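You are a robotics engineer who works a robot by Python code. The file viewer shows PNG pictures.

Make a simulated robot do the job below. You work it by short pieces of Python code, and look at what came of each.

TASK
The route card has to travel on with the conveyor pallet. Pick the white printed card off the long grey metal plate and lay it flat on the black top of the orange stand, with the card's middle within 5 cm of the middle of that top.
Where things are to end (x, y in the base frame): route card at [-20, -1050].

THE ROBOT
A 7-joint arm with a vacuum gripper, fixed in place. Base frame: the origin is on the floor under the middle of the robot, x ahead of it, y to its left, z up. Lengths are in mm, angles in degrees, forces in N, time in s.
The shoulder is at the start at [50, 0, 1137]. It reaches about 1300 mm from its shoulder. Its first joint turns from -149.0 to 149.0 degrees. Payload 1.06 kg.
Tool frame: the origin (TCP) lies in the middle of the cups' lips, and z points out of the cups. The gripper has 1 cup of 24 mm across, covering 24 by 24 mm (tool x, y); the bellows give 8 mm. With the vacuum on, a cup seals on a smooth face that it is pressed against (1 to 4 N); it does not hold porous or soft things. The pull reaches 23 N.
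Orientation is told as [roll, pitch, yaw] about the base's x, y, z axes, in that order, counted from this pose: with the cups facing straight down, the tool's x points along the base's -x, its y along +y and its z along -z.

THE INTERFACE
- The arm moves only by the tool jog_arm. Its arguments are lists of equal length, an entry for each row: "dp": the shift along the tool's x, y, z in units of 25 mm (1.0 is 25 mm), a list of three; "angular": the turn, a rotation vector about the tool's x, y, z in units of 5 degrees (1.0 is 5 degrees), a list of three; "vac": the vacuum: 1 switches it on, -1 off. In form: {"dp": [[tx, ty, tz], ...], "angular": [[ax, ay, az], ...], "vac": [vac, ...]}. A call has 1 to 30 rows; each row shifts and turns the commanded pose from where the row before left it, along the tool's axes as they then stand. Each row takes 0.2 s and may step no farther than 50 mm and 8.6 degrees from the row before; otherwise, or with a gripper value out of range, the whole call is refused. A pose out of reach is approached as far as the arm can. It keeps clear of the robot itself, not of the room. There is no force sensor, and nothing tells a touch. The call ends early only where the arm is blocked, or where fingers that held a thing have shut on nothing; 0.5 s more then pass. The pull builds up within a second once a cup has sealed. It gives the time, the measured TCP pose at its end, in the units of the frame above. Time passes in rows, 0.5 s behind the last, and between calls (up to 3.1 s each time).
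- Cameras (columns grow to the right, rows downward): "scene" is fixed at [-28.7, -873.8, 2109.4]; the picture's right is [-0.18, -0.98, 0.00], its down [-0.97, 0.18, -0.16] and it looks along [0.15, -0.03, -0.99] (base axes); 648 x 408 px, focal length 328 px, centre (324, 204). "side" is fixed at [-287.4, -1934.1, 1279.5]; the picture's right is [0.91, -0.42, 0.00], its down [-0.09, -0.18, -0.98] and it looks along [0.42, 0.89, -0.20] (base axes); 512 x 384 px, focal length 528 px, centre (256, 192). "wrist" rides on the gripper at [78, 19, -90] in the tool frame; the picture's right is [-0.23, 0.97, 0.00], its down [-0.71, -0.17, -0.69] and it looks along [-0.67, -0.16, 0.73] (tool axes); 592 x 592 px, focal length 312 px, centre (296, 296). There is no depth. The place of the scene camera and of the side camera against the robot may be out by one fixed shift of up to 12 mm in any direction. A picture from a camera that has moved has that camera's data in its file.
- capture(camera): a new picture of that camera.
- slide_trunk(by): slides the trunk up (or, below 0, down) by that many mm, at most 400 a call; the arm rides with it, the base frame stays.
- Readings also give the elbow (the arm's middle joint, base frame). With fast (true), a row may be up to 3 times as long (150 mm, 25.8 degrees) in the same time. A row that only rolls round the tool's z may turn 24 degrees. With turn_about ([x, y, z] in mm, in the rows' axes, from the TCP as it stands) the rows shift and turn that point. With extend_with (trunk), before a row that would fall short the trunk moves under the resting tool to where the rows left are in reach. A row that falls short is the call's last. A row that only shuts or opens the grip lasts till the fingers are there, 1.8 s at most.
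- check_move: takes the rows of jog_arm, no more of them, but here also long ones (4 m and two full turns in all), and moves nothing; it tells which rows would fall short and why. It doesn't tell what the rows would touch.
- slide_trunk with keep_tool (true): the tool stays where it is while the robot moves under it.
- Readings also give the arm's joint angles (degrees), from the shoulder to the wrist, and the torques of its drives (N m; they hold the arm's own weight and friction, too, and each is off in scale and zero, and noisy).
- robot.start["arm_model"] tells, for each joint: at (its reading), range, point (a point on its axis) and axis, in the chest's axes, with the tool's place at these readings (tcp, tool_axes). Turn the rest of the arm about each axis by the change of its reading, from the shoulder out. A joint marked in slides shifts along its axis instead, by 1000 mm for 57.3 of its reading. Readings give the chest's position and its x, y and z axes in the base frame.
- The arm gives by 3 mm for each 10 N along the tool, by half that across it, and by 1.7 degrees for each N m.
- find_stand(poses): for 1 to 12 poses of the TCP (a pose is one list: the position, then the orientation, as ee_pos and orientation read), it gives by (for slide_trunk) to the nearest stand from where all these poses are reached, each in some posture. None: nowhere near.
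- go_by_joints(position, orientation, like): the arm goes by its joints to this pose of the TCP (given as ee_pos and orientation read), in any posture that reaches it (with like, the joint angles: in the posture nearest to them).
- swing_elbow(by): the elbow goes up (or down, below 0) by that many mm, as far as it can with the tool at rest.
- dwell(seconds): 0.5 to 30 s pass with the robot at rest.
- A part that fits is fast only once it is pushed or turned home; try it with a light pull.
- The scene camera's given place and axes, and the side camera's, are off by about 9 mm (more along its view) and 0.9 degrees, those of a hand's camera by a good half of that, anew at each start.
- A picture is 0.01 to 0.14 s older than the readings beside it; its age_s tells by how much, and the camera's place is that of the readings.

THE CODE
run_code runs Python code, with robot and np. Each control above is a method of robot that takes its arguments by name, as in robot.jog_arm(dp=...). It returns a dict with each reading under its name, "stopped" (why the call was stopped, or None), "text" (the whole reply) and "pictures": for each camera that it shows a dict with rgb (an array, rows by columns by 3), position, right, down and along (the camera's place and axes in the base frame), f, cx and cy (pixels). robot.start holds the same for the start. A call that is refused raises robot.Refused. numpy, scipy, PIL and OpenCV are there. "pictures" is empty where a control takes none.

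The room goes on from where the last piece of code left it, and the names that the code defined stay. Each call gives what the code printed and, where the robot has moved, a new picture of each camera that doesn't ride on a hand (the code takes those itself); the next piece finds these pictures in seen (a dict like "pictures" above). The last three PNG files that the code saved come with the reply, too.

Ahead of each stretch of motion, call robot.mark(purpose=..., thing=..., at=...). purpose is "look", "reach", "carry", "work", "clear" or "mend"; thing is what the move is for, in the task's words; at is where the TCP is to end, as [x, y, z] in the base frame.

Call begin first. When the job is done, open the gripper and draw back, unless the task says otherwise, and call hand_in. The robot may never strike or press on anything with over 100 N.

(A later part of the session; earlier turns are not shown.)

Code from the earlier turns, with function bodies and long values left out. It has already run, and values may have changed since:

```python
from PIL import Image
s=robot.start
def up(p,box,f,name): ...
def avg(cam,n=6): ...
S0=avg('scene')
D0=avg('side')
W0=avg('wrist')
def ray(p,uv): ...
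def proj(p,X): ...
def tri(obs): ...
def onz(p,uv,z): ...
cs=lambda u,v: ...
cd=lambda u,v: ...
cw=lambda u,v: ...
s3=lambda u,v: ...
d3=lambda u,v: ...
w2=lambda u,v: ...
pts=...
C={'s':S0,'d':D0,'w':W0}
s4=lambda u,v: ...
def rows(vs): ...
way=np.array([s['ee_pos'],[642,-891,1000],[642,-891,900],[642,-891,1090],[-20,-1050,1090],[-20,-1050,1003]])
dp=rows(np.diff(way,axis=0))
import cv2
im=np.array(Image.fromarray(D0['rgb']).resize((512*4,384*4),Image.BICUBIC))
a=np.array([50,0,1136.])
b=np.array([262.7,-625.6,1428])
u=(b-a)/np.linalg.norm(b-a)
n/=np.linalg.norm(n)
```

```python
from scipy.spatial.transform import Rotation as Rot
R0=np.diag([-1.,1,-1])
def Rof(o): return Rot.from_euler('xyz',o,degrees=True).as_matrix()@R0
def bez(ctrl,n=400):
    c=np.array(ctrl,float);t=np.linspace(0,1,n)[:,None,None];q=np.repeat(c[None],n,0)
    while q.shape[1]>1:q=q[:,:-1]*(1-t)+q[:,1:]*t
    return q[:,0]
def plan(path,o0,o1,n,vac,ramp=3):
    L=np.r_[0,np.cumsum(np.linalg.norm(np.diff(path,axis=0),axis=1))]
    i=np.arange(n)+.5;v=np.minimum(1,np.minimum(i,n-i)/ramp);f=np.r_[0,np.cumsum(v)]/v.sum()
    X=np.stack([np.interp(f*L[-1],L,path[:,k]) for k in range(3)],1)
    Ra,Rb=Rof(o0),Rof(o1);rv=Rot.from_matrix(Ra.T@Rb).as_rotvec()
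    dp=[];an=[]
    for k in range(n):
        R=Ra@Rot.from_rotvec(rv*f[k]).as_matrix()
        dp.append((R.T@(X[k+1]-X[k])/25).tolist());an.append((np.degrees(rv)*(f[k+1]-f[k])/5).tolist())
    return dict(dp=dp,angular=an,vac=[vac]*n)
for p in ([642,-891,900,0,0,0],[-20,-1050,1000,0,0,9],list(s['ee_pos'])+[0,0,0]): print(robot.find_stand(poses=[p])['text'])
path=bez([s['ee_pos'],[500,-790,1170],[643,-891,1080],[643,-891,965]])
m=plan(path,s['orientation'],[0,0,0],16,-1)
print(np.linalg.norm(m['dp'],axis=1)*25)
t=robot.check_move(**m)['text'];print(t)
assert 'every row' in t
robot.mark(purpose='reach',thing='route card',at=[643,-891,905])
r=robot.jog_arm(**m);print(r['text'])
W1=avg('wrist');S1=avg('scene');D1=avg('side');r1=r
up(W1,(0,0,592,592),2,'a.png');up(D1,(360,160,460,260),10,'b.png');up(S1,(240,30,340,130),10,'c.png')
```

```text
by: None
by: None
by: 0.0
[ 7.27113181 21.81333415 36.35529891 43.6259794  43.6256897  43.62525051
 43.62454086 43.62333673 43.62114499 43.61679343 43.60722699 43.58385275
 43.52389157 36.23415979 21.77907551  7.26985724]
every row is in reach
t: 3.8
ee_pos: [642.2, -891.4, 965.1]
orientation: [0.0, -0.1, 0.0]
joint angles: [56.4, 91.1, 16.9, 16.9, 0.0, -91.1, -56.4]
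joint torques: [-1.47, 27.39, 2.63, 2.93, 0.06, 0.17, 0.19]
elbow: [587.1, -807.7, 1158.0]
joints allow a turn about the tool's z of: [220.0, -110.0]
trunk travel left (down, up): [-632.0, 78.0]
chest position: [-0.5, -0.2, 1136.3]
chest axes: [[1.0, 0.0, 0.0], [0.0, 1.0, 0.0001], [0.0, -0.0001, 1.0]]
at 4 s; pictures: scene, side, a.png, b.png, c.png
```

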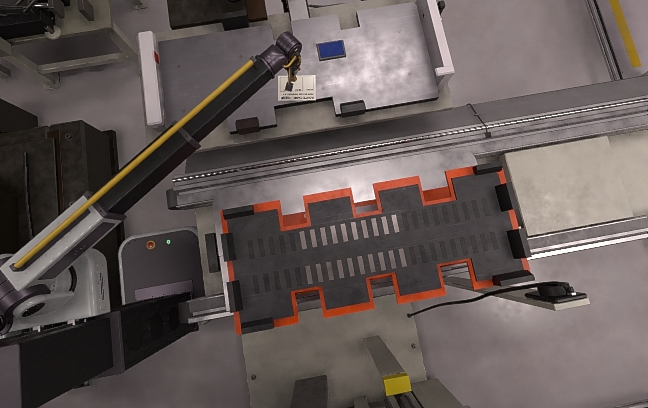

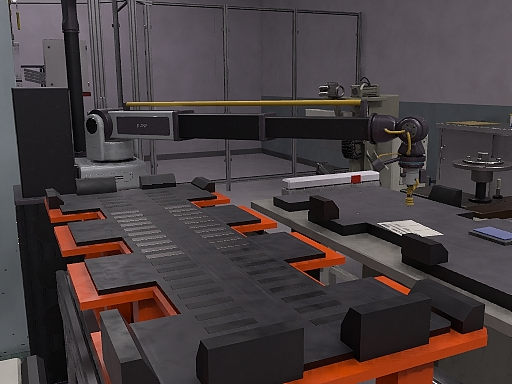

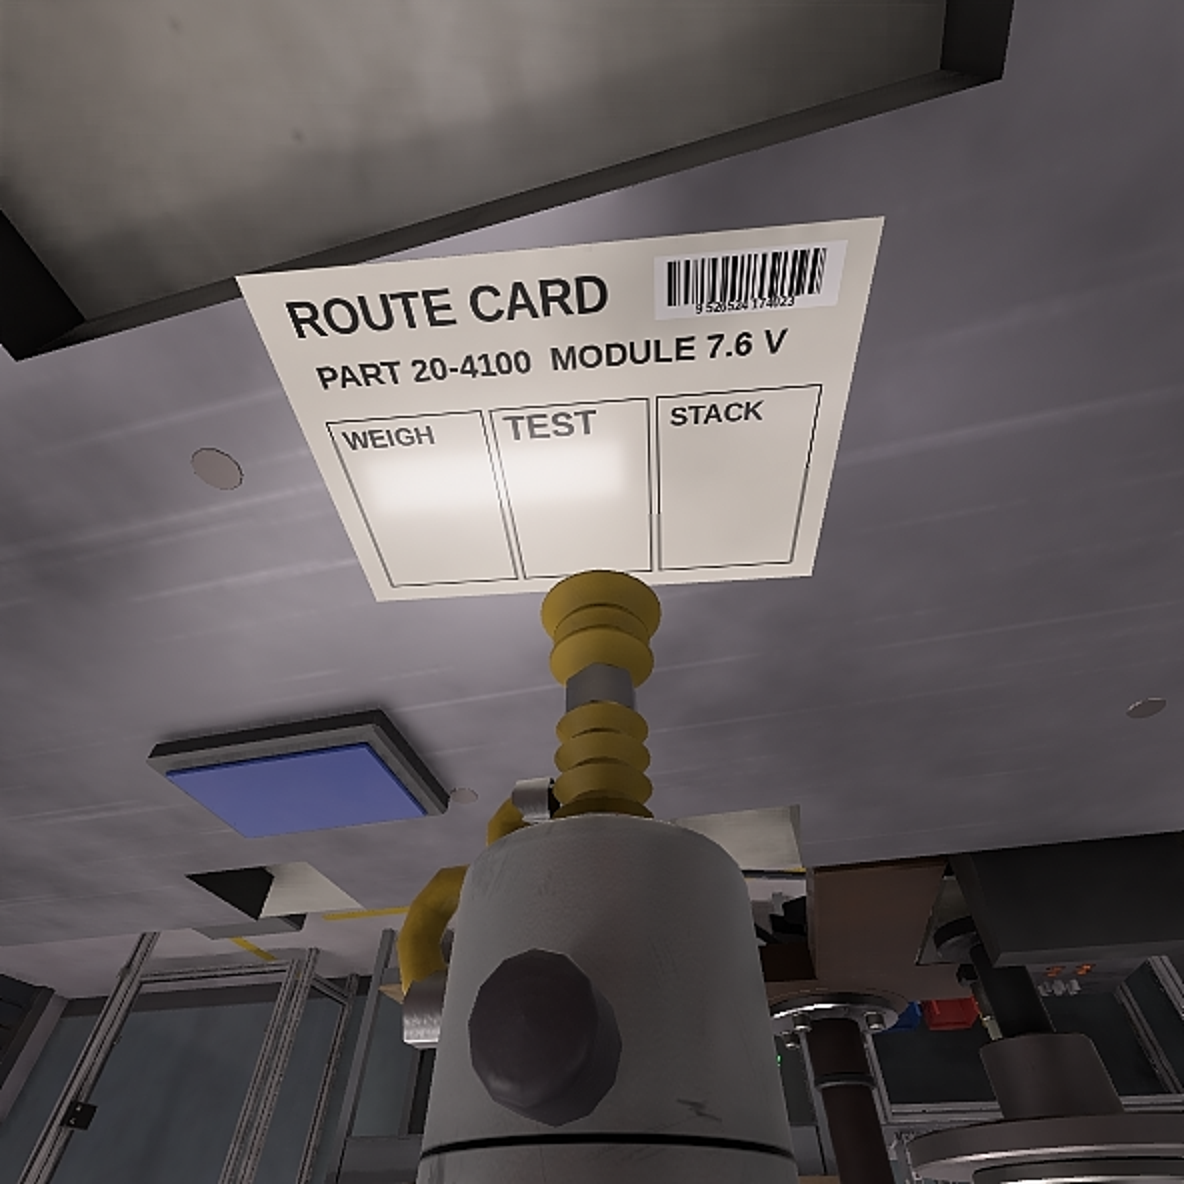

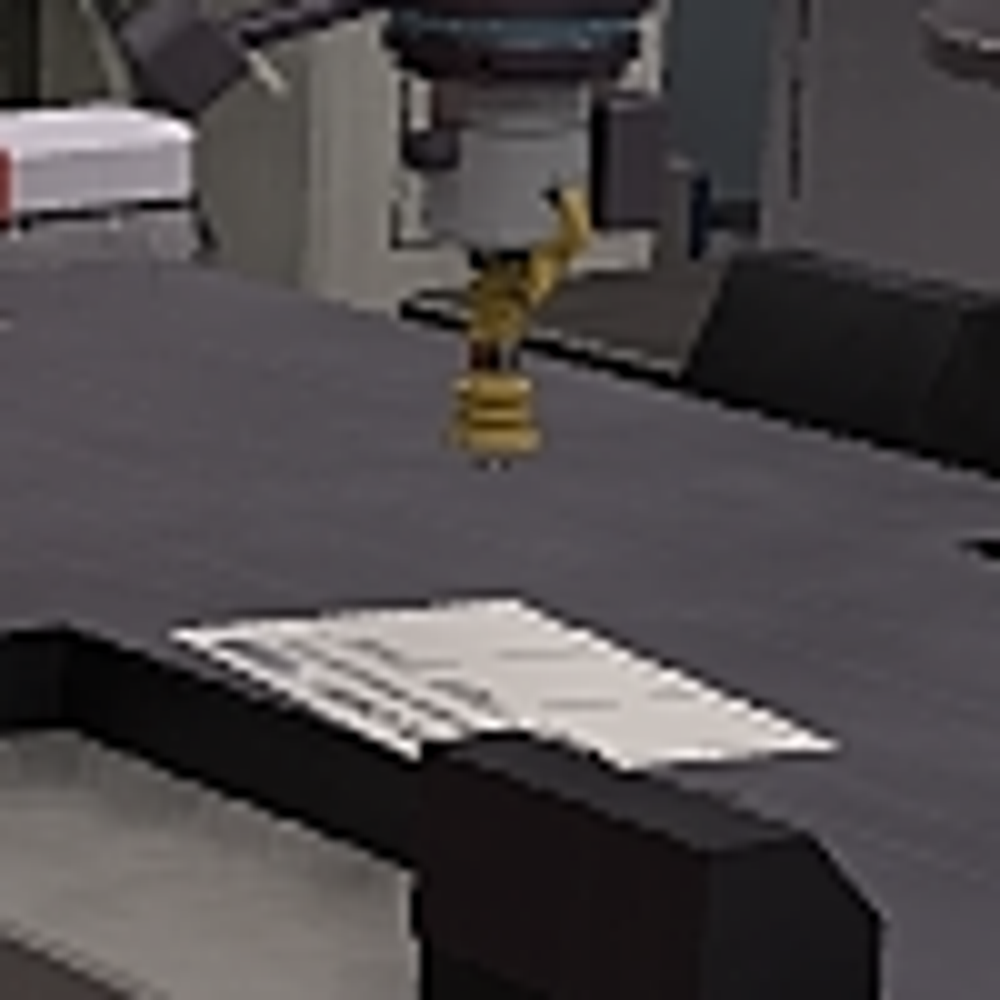

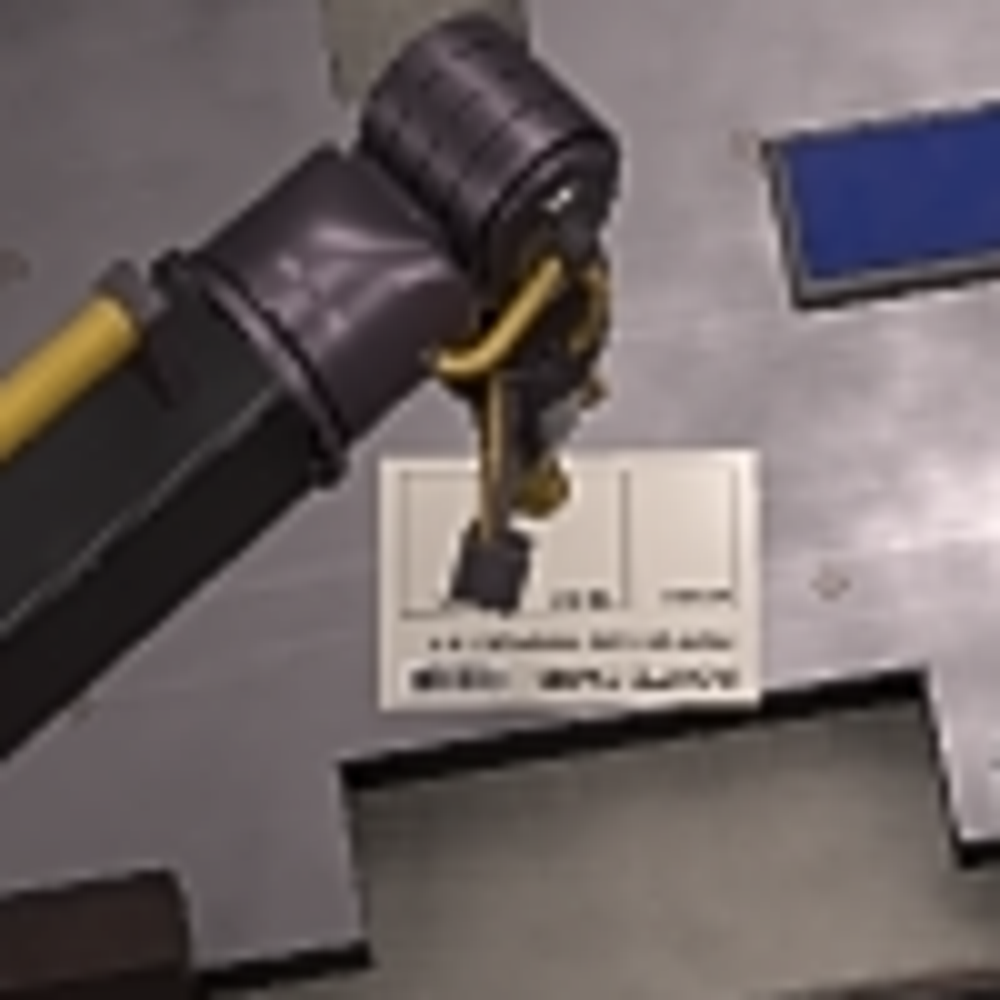

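```python
from scipy.optimize import least_squares
print({a:b for a,b in W1.items() if a!='rgb'})
print(proj(S1,r1['ee_pos']),proj(D1,r1['ee_pos']),proj(W1,r1['ee_pos']))
for k,uv in dict(A=(885,216.5),B=(811,575),C=(376,601),D=(235.5,276),notch=(1003,78)).items(): pts[k]['w1']=w2(*uv)
pts['notch2']=dict(s=cs(1082,590),w=w2(291,661),w1=w2(18,361))
pts['dot']=dict(s=cs(930,453),w=cw(103,428),w1=w2(217,468.5))
for k in ('k6','o6'): pts.pop(k,None)
pts['k6']=dict(s=s4(926,548),d=d3(293,873));pts['o6']=dict(s=s4(943,577),d=d3(241,910))
pts['k9']=dict(s=s4(762,583),d=d3(251,778));pts['o9']=dict(s=s4(752,615),d=d3(201,793))
C['w1']=W1
for k in 'ABCD': print(k,tri([(W0,pts[k]['w']),(W1,pts[k]['w1'])]))
def adj(p,e):
    B=np.stack([p['right'],p['down'],p['along']],1);B2=B@Rot.from_rotvec(np.radians(e[3:])).as_matrix()
    q=dict(p);q['position']=p['position']+B@e[:3];q['right'],q['down'],q['along']=B2.T;return q
tcpobs=[('s',s['ee_pos'],(213,168.5)),('d',s['ee_pos'],(233.4,99.2)),('s',r1['ee_pos'],(294.1,79.2)),('d',r1['ee_pos'],(409.6,204.7)),('w1',r1['ee_pos'],(300.5,306.5))]
def BA(dzs=5):
    names=list(pts);X0=np.array([tri([(C[c],uv) for c,uv in pts[k].items()])[0] for k in names])
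    def cams(x): return {c:adj(C[c],x[{'s':0,'d':6,'w':12}[c[0]]:][:6]) for c in C}
    def f(x):
        K=cams(x);X=x[22:].reshape(-1,3);R=[]
        for k,P_ in zip(names,X):
            for c,uv in pts[k].items(): R+=list((proj(K[c],P_)-uv)/.5)
            if k in 'ABCD':R.append((P_[2]-x[19])/.3)
            if k[0]=='k':R.append((P_[2]-x[20])/.3)
            if k[0]=='o':R.append((P_[2]-x[21])/.3)
        for c,T,uv in tcpobs:R+=list((proj(K[c],np.array(T)+[0,0,x[18]])-uv)/(1.5 if c[0]=='w' else .5))
        R+=list(x[:6]/[8,8,10,.6,.6,.6])+list(x[6:12]/[8,8,10,.6,.6,.6])+list(x[12:18]/[3,3,4,.35,.35,.35])+[x[18]/dzs]
        return np.array(R)
    o=least_squares(f,np.r_[np.zeros(19),906,1008,1000,X0.ravel()],loss='soft_l1')
    sd=np.sqrt(np.diag(np.linalg.inv(o.jac.T@o.jac)))
    print('cost',o.cost,'\n',o.x[:18].reshape(3,6).round(2),o.x[18:22].round(1),sd[18:22].round(1))
    X=dict(zip(names,o.x[22:].reshape(-1,3).round(1)))
    return cams(o.x),X,o.x
for dzs in (.1,5):
    K,X,xx=BA(dzs)
    print(np.mean([X[k] for k in 'ABCD'],0),[np.linalg.norm(X[a]-X[b]).round(1) for a,b in('AB','BC','CD','DA')])
print(X)
```

```text
{'position': array([ 566.3, -870.5, 1054.8]), 'right': array([ 2.340e-01,  9.722e-01, -6.000e-04]), 'down': array([ 0.7092, -0.1703,  0.6841]), 'along': array([ 0.665 , -0.1605, -0.7294]), 'f': 312.1, 'cx': 296.0, 'cy': 296.0, 'age_s': 0.041}
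[295.77022119  77.5306765 ] [409.01092704 207.01531155] [289.44537064 285.59392135]
A (array([ 614.7, -815.6,  901.8]), [2.1, 2.1])
B (array([ 719.7, -831.2,  900.8]), [2.7, 2.7])
C (array([ 677.2, -963.4,  920.6]), [0.3, 0.3])
D (array([ 590. , -957.5,  906.7]), [0.3, 0.3])
cost 22.248927432580814 
 [[ -3.17  -7.42   0.17  -0.     0.63  -0.43]
 [  2.08   3.45   6.31  -0.03  -0.07   0.35]
 [ -3.93  -6.86 -13.41   0.51  -0.14   0.08]] [   0.   902.1 1008.  1000.2] [0.1 1.3 1.4 1.3]
[ 638.95  -897.875  902.1  ] [np.float64(105.6), np.float64(149.4), np.float64(105.7), np.float64(148.9)]
cost 22.19723840014054 
 [[ -3.23  -7.55  -0.98   0.     0.63  -0.43]
 [  2.08   2.3    6.14  -0.03  -0.07   0.35]
 [ -3.93  -6.   -14.31   0.51  -0.14   0.08]] [   1.3  903.4 1009.2 1001.5] [4.  4.1 4.1 4.1]
[ 638.95  -897.875  903.375] [np.float64(105.6), np.float64(149.4), np.float64(105.7), np.float64(148.9)]
{'A': array([ 598.4, -816. ,  903.4]), 'B': array([ 702.7, -832.4,  903.4]), 'C': array([ 679.5, -980. ,  903.3]), 'D': array([ 575.2, -963.1,  903.4]), 'notch': array([ 579. , -795.6,  903.9]), 'o1': array([ 188.5, -771.6, 1001.5]), 'k1': array([ 158.6, -759.7, 1009.2]), 'o2': array([ 189.1, -847.6, 1001.4]), 'o3': array([  189.3, -1017.5,  1001.5]), 'k3': array([  158.7, -1005.4,  1009.2]), 'o5': array([  188.6, -1258. ,  1001.6]), 'k5': array([  159.2, -1244.6,  1009.1]), 'k7': array([-194.5, -861.1, 1009.2]), 'k8': array([ -194.4, -1006.7,  1009.1]), 'notch2': array([  580.1, -1031.7,   901.4]), 'dot': array([  619.6, -1000. ,   903.4]), 'k6': array([ -195.1, -1246.6,  1009.2]), 'o6': array([ -219.3, -1258.8,  1001.4]), 'k9': array([ -194.9, -1107.2,  1009.3]), 'o9': array([ -219.1, -1095.7,  1001.5])}
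at 4 s; pictures: none, as the robot has not moved
```

```python
Kc=np.array([[312.1,0,296],[0,312.1,296],[0,0,1]])
obj=np.array([[-52.5,74,0],[52.5,74,0],[52.5,-74,0],[-52.5,-74,0]])
def pnp(uv):
    ok,rv,tv=cv2.solvePnP(obj,np.array(uv,float),Kc,None);R=cv2.Rodrigues(rv)[0]
    e=cv2.projectPoints(obj,rv,tv,Kc,None)[0][:,0]-uv
    return R,tv.ravel(),np.abs(e).max()
Rc,tc,e=pnp([pts[k]['w1'] for k in 'ABCD'])
B=np.stack([W1['right'],W1['down'],W1['along']],1)
print(e,B@tc+W1['position'],Rot.from_matrix(B@Rc).as_euler('xyz',degrees=True))
for dep in (121,125,130,134):
    cup=np.array([4.5/312.1,10.5/312.1,1])*dep
    print(dep,B@(tc-cup),Rc.T@(cup-tc))
up(W1,(260,275,340,355),12,'a.png')
```

```text
0.42720009583345586 [ 654.55585431 -897.05865499  898.71599023] [-0.08330876 -0.4669906  -8.8734772 ]
121 [  4.49559125  -8.14102827 -70.61040455] [-5.12109834  7.24835082 70.6644919 ]
125 [  1.72665694  -7.5321811  -67.78483082] [-2.314476    7.07803081 67.81575568]
130 [ -1.73451096  -6.77112215 -64.25286367] [ 1.19380192  6.8651308  64.25483539]
134 [ -4.50344527  -6.16227498 -61.42728994] [ 4.00042426  6.69481079 61.40609916]
at 4 s; pictures: a.png
```

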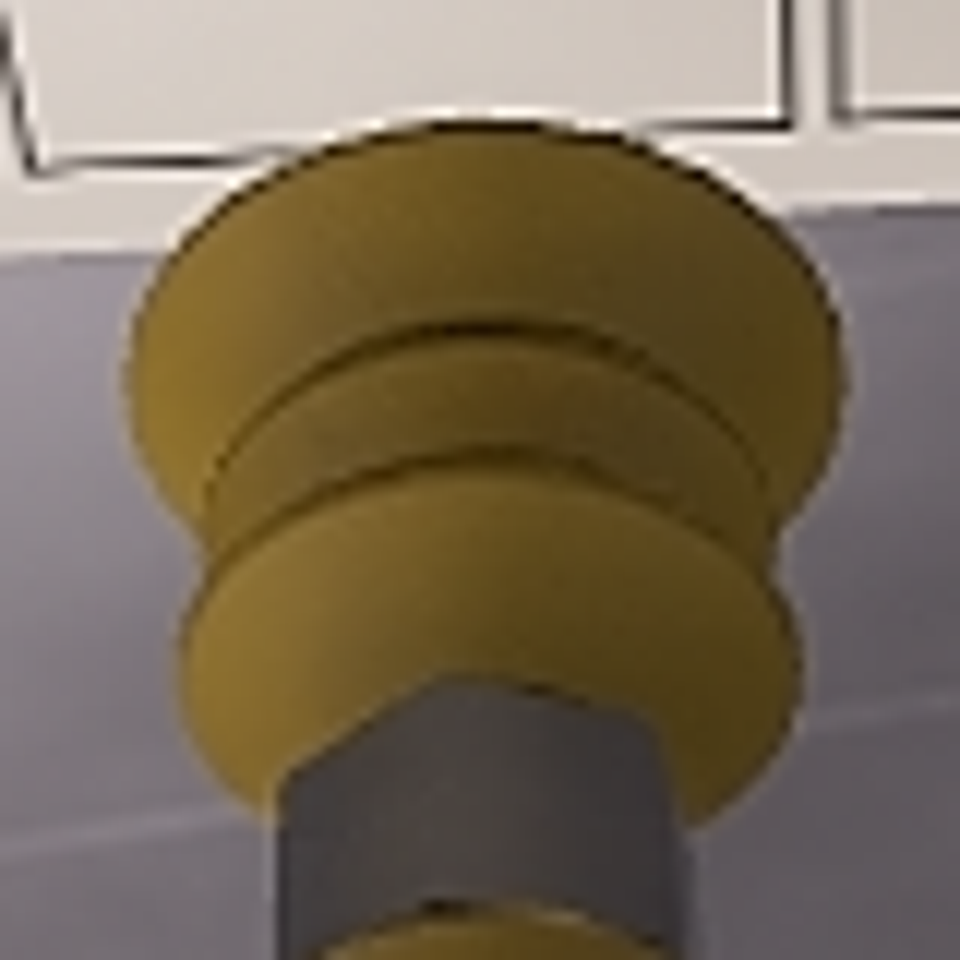

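```python
cur=np.array([643,-891,965.])
def steps(cur,X,vac,yaw=0):
    R=Rof([0,0,yaw]);X=np.vstack([cur,X]);dp=[(R.T@d/25).tolist() for d in np.diff(X,axis=0)]
    return dict(dp=dp,angular=[[0,0,0]]*len(dp),vac=vac)
Xs=np.array([[642.7,-892.5,957],[642.2,-895,941],[642,-897,925],[642,-897.5,912],[642,-897.5,904],[642,-897.5,899],[642,-897.5,896],[642,-897.5,896]])
robot.mark(purpose='reach',thing='route card',at=Xs[-1].tolist())
r=robot.jog_arm(**steps(cur,Xs,[-1,-1,-1,-1,1,1,1,1]));print(r['text']);cur=Xs[-1];r2=r
W2=avg('wrist');S2=avg('scene');D2=avg('side')
up(W2,(0,0,592,592),2,'a.png');up(D2,(360,160,460,260),10,'b.png');up(W2,(260,275,340,355),12,'c.png')
```

```text
t: 5.4
ee_pos: [640.7, -897.5, 899.9]
orientation: [-0.1, -0.2, 0.0]
joint angles: [56.6, 87.6, 17.1, 17.1, 0.0, -87.6, -56.7]
joint torques: [-1.36, -6.6, 1.04, 2.18, 0.06, 0.07, 0.18]
elbow: [585.8, -815.1, 1096.4]
joints allow a turn about the tool's z of: [220.0, -110.0]
trunk travel left (down, up): [-632.0, 78.0]
chest position: [-0.4, 0.8, 1136.6]
chest axes: [[1.0, 0.0, 0.0005], [0.0, 1.0, -0.0007], [-0.0005, 0.0007, 1.0]]
at 5 s; pictures: scene, side, a.png, b.png, c.png
```

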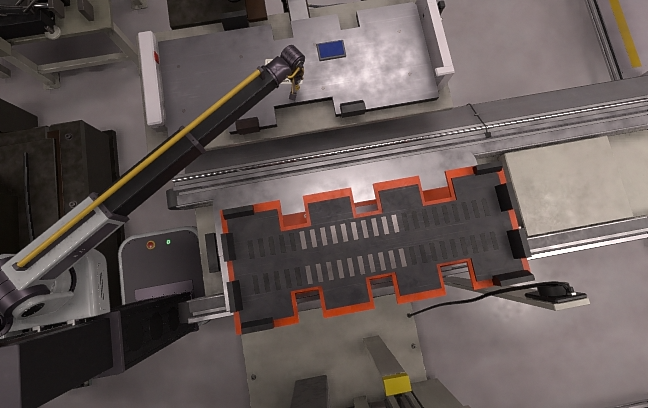

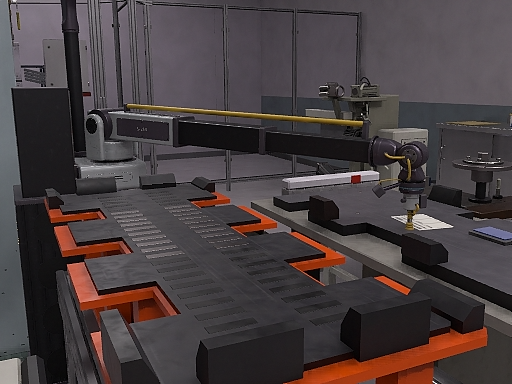

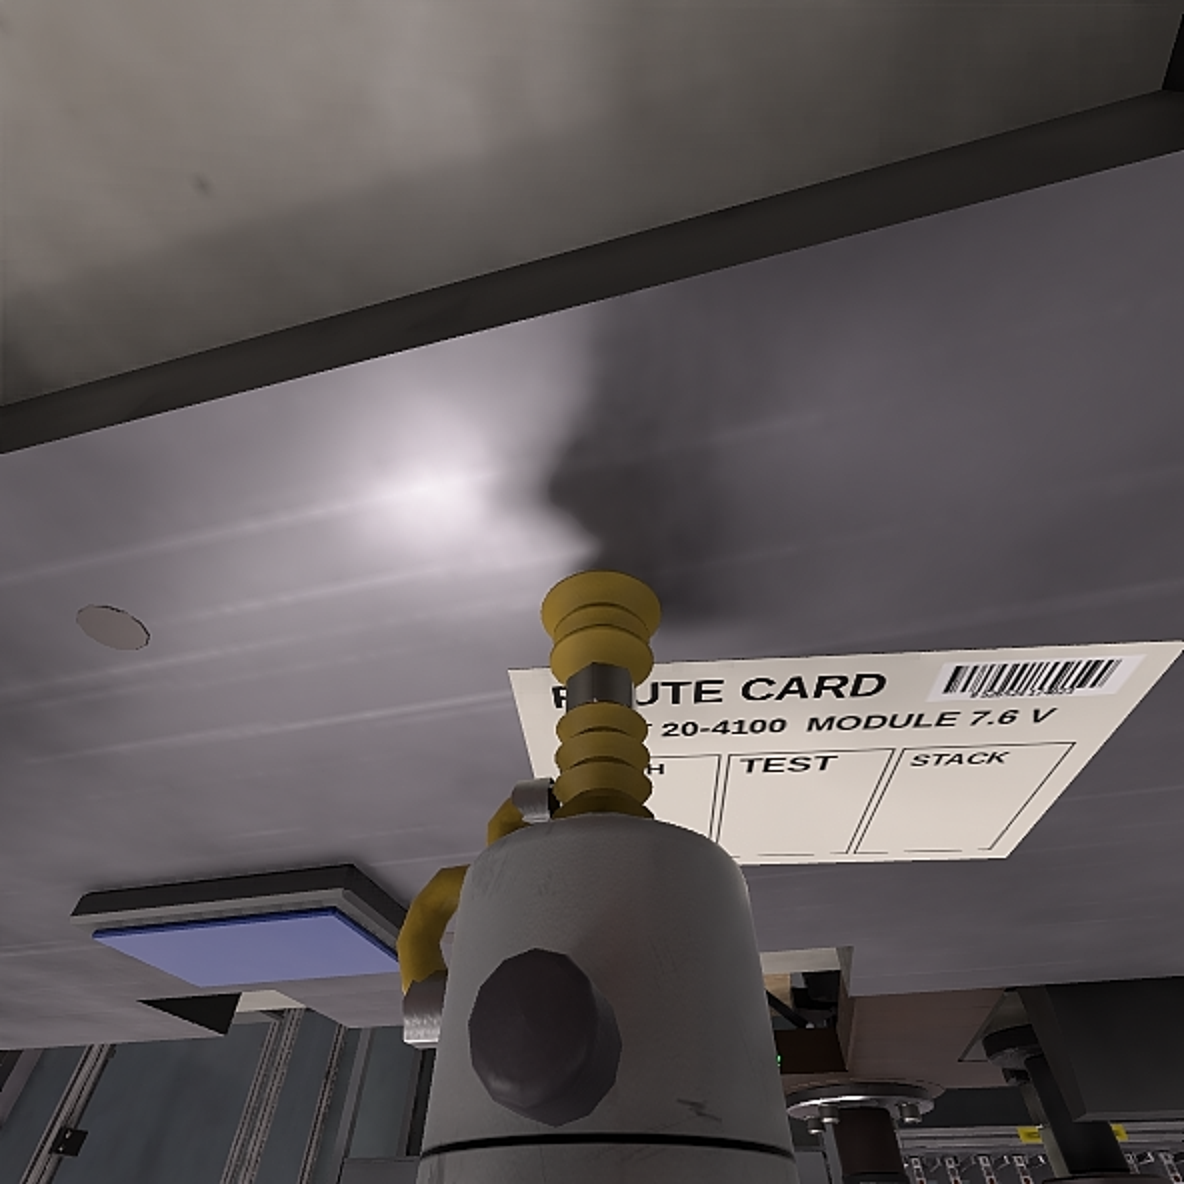

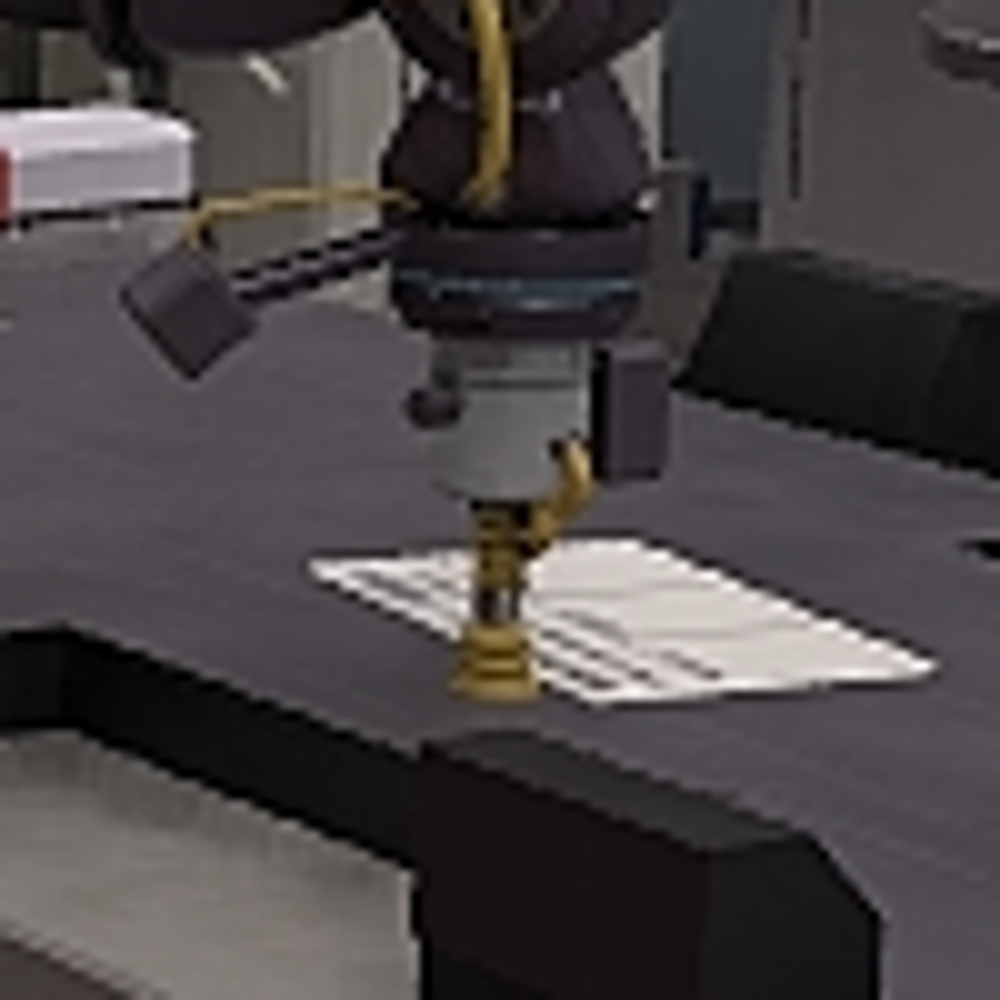

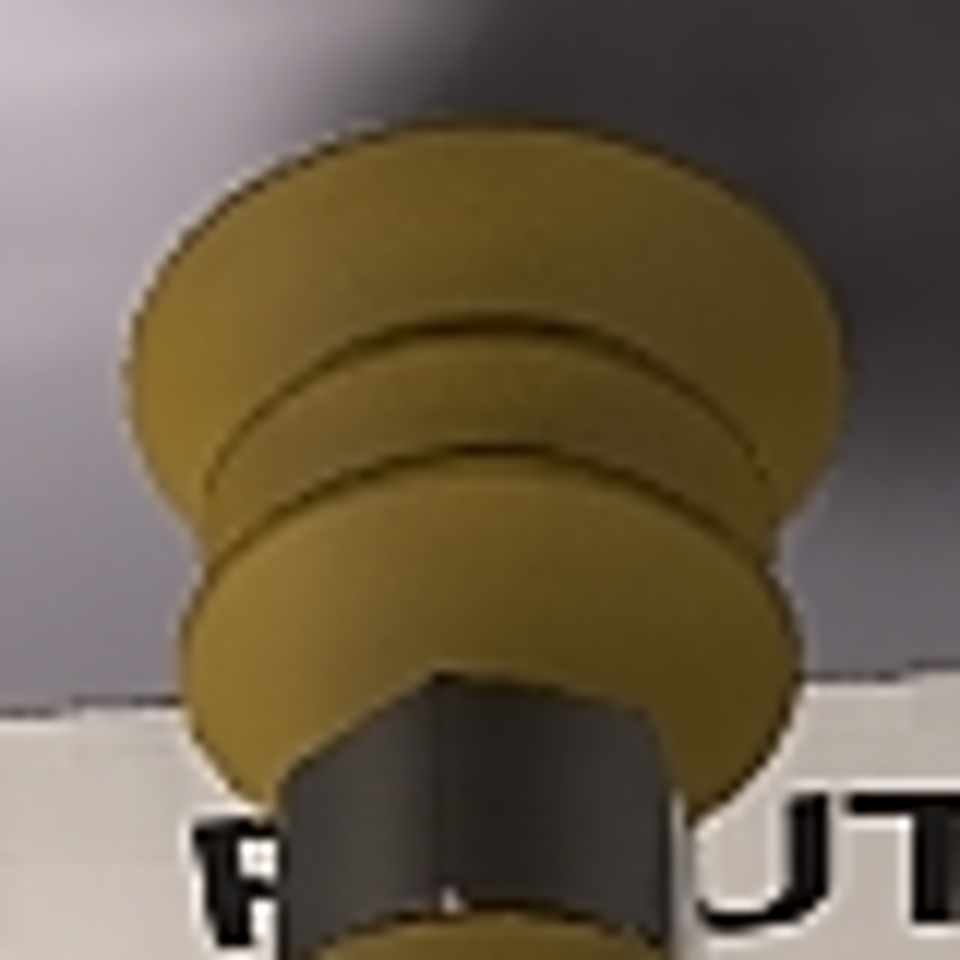

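```python
W2b=avg('wrist')
print('change',np.abs(W2b['rgb'].astype(float)-W2['rgb']).mean())
def wcam(pos,o):
    # wrist camera from a nominal pose, with the fitted mount error
    R=Rof(o);Rr=Rof([0,0,0]);q=dict(W1)
    for k in('right','down','along'):q[k]=R@Rr.T@W1[k]
    q['position']=np.array(pos)+R@Rr.T@(W1['position']-r1['ee_pos'])
    return adj(q,xx[12:18])
k2=wcam(r2['ee_pos'],[0,0,0])
print('dot',onz(k2,w2(113,627),902.5),X['dot'],'cup',onz(k2,(300.5,306.5),901.2))
cn={k:onz(k2,w2(*uv),903.4) for k,uv in dict(A=(1186,641),B=(1006,857),D=(508,670)).items()}
print(cn,(cn['B']+cn['D'])/2,np.linalg.norm(cn['A']-cn['B']),np.linalg.norm(cn['A']-cn['D']))
d10=lambda u,v:(360+u/10,160+v/10)
cd_={k:onz(K['d'],d10(*uv),903.4) for k,uv in dict(A=(302,566),B=(637,535),C=(945,668),D=(592,705)).items()}
print(cd_,np.mean(list(cd_.values()),0))
up(S2,(240,20,360,120),9,'a.png');up(W2b,(240,300,592,450),4,'b.png')
```

```text
change 2.8094002997930363
dot [  619.4 -1000.1   902.5] [  619.6 -1000.    903.4] cup [ 641.2 -897.5  901.2]
{'A': array([ 677.3, -775.6,  903.4]), 'B': array([ 780.8, -792.6,  903.4]), 'D': array([ 651.9, -921.7,  903.4])} [ 716.35 -857.15  903.4 ] 104.88684378891378 148.29150346530312
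{'A': array([ 677.5, -774.3,  903.4]), 'B': array([ 787.6, -788.5,  903.4]), 'C': array([ 757.8, -935.9,  903.4]), 'D': array([ 650.3, -922.4,  903.4])} [ 718.3   -855.275  903.4  ]
at 5 s; pictures: a.png, b.png
```

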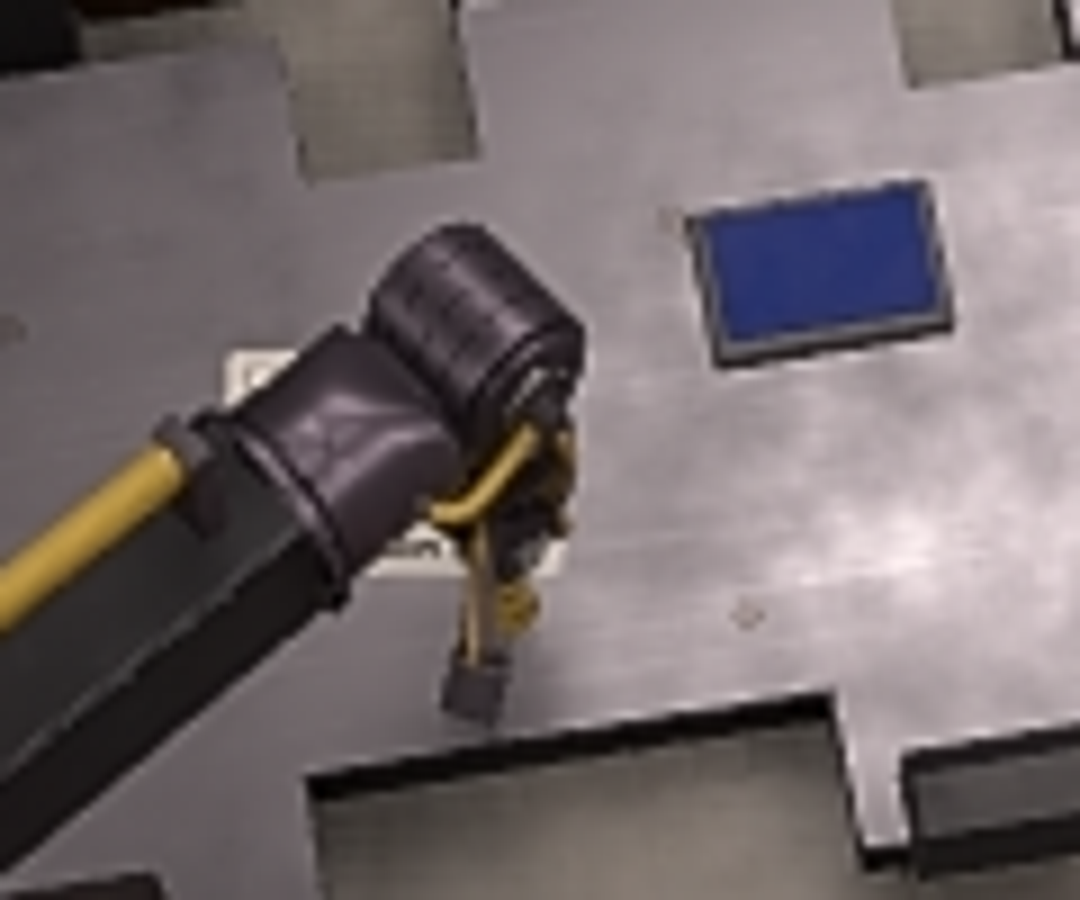

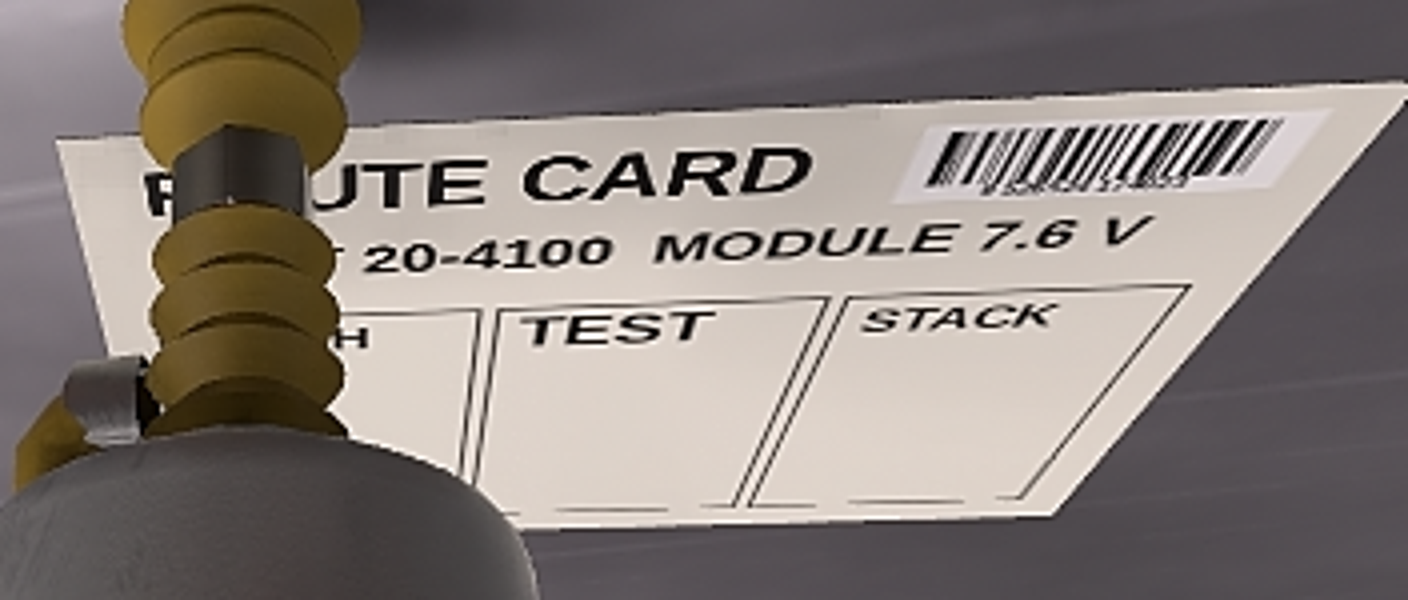

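```python
path=bez([cur,cur+[0,0,55],[717,-857,960],[717,-857,920]])
m=plan(path,[0,0,0],[0,0,0],7,-1,ramp=2)
m=dict(dp=[[0,0,0]]*3+m['dp'],angular=[[0,0,0]]*3+m['angular'],vac=[-1]*10)
t=robot.check_move(dp=m['dp']+[[0,0,1]],angular=m['angular']+[[0,0,0]],vac=[-1]*11)['text'];print(t);assert 'every row' in t
robot.mark(purpose='mend',thing='route card',at=[717,-857,920])
r=robot.jog_arm(**m);print(r['text']);r3=r;cur=np.array([717,-857,920.])
W3=avg('wrist');D3=avg('side')
up(W3,(0,0,592,592),2,'a.png');up(D3,(370,160,470,260),10,'b.png')
```

```text
every row is in reach
t: 8.2
ee_pos: [716.7, -858.9, 917.9]
orientation: [-0.1, -0.1, 0.0]
joint angles: [52.2, 88.7, 17.3, 17.3, 0.0, -88.6, -52.2]
joint torques: [-1.72, 27.54, 1.1, 1.96, 0.13, 0.28, 0.2]
elbow: [652.6, -779.7, 1115.6]
joints allow a turn about the tool's z of: [220.0, -120.0]
trunk travel left (down, up): [-632.0, 78.0]
chest position: [0.2, -0.8, 1138.0]
chest axes: [[1.0, 0.0, 0.0], [0.0, 1.0, 0.0001], [0.0, -0.0001, 1.0]]
at 8 s; pictures: scene, side, a.png, b.png
```

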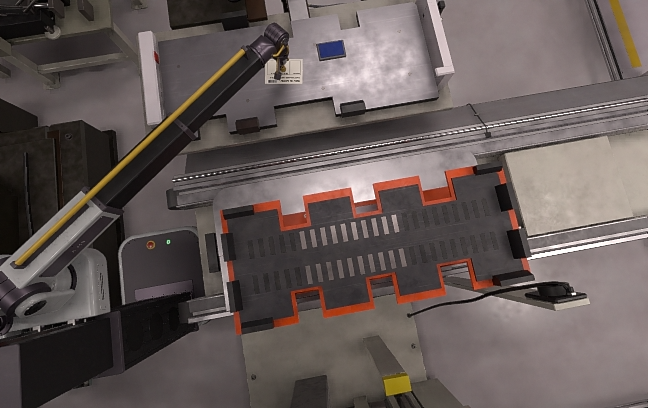

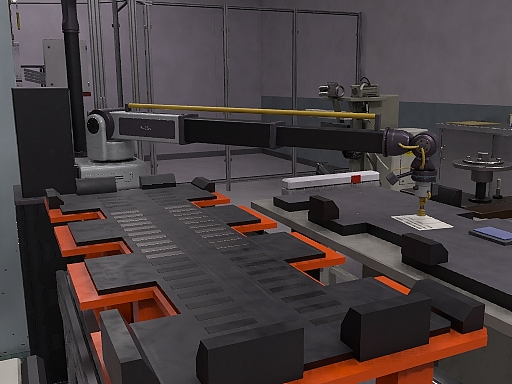

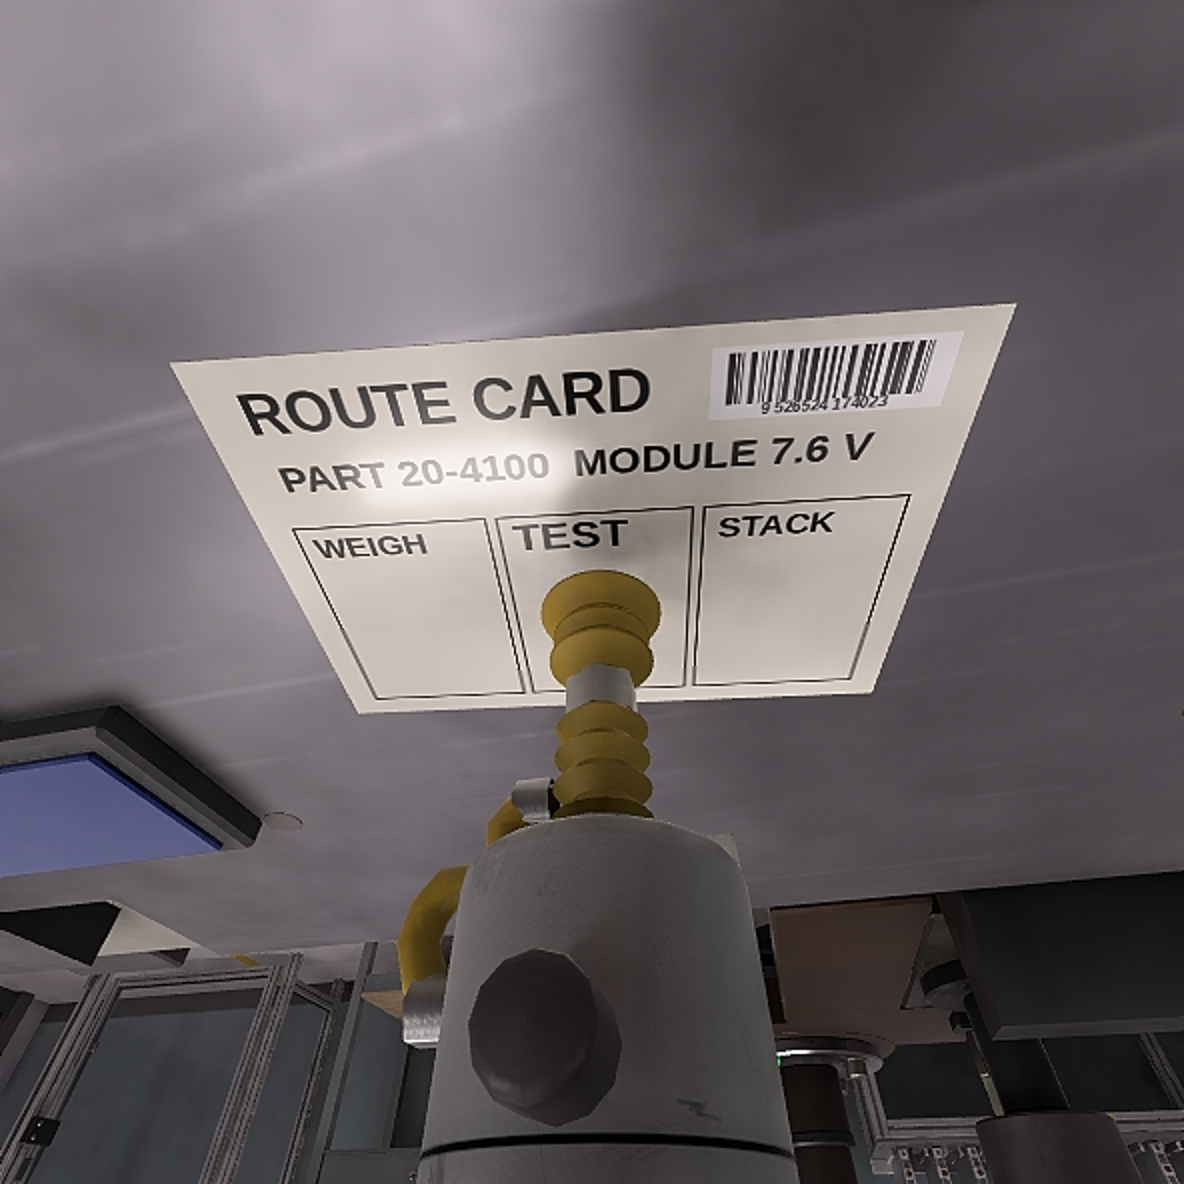

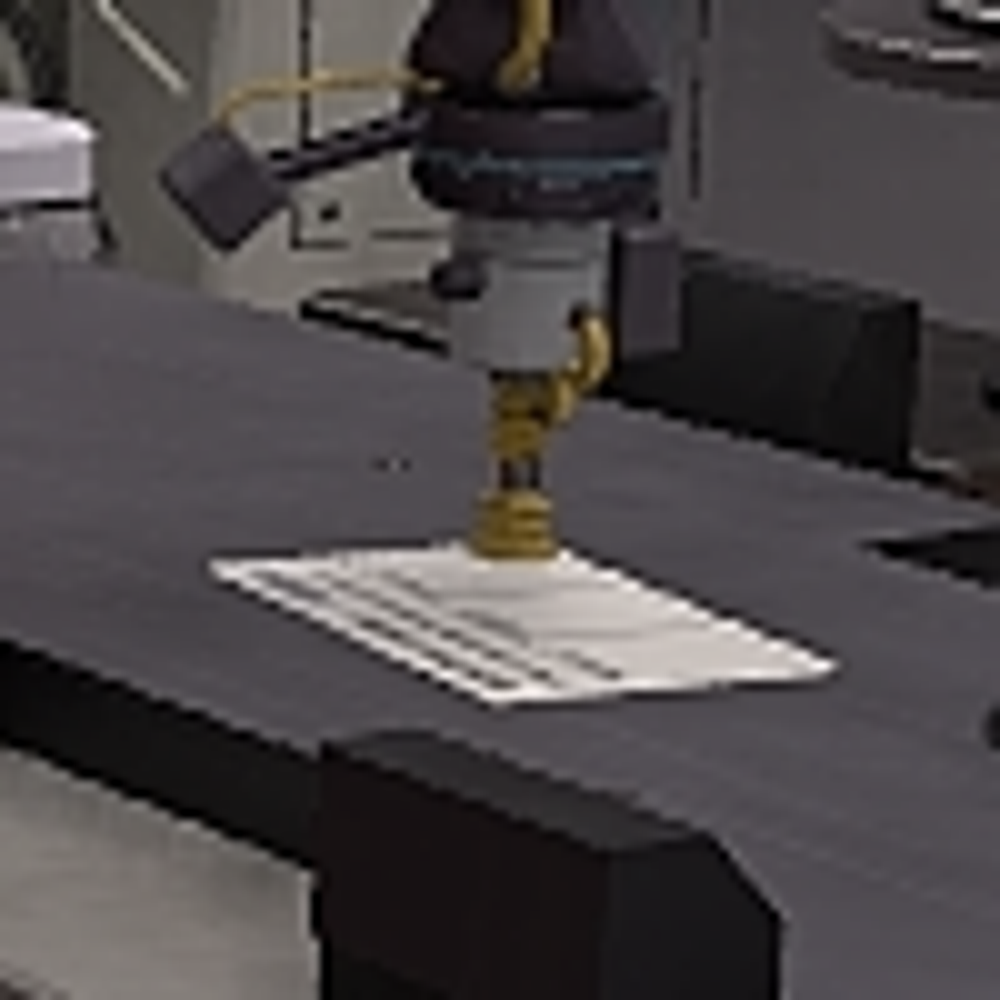

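```python
Rc,tc,e=pnp([w2(1017,303),w2(872,693),w2(358,713),w2(169,363)])
cup=np.array([4.5/312.1,10.5/312.1,1])*132
print(e,Rc.T@(cup-tc))
Xs=np.array([[717,-857,914],[717,-857,907],[717,-857,902],[717,-857,898.5],[717,-857,898.5],[717,-857,898.5]])
robot.mark(purpose='reach',thing='route card',at=[717,-857,900])
r=robot.jog_arm(**steps(cur,Xs,[-1,1,1,1,1,1]));print(r['text']);cur=Xs[-1];r4=r
W4=avg('wrist');D4=avg('side')
up(W4,(0,0,592,592),2,'a.png');up(D4,(370,160,470,260),10,'b.png')
```

```text
0.09489095104805756 [-0.23315107  0.76413015 16.32756126]
t: 9.5
ee_pos: [714.1, -856.9, 900.3]
orientation: [-0.1, -0.2, 0.0]
joint angles: [52.2, 87.6, 17.4, 17.4, 0.0, -87.5, -52.2]
joint torques: [-1.49, 23.19, 0.76, 1.48, 0.08, 0.13, 0.18]
elbow: [654.3, -781.0, 1098.7]
joints allow a turn about the tool's z of: [220.0, -120.0]
trunk travel left (down, up): [-632.0, 78.0]
chest position: [0.0, -0.4, 1138.0]
chest axes: [[1.0, 0.0, 0.0002], [0.0, 1.0, -0.0002], [-0.0002, 0.0002, 1.0]]
at 10 s; pictures: scene, side, a.png, b.png
```

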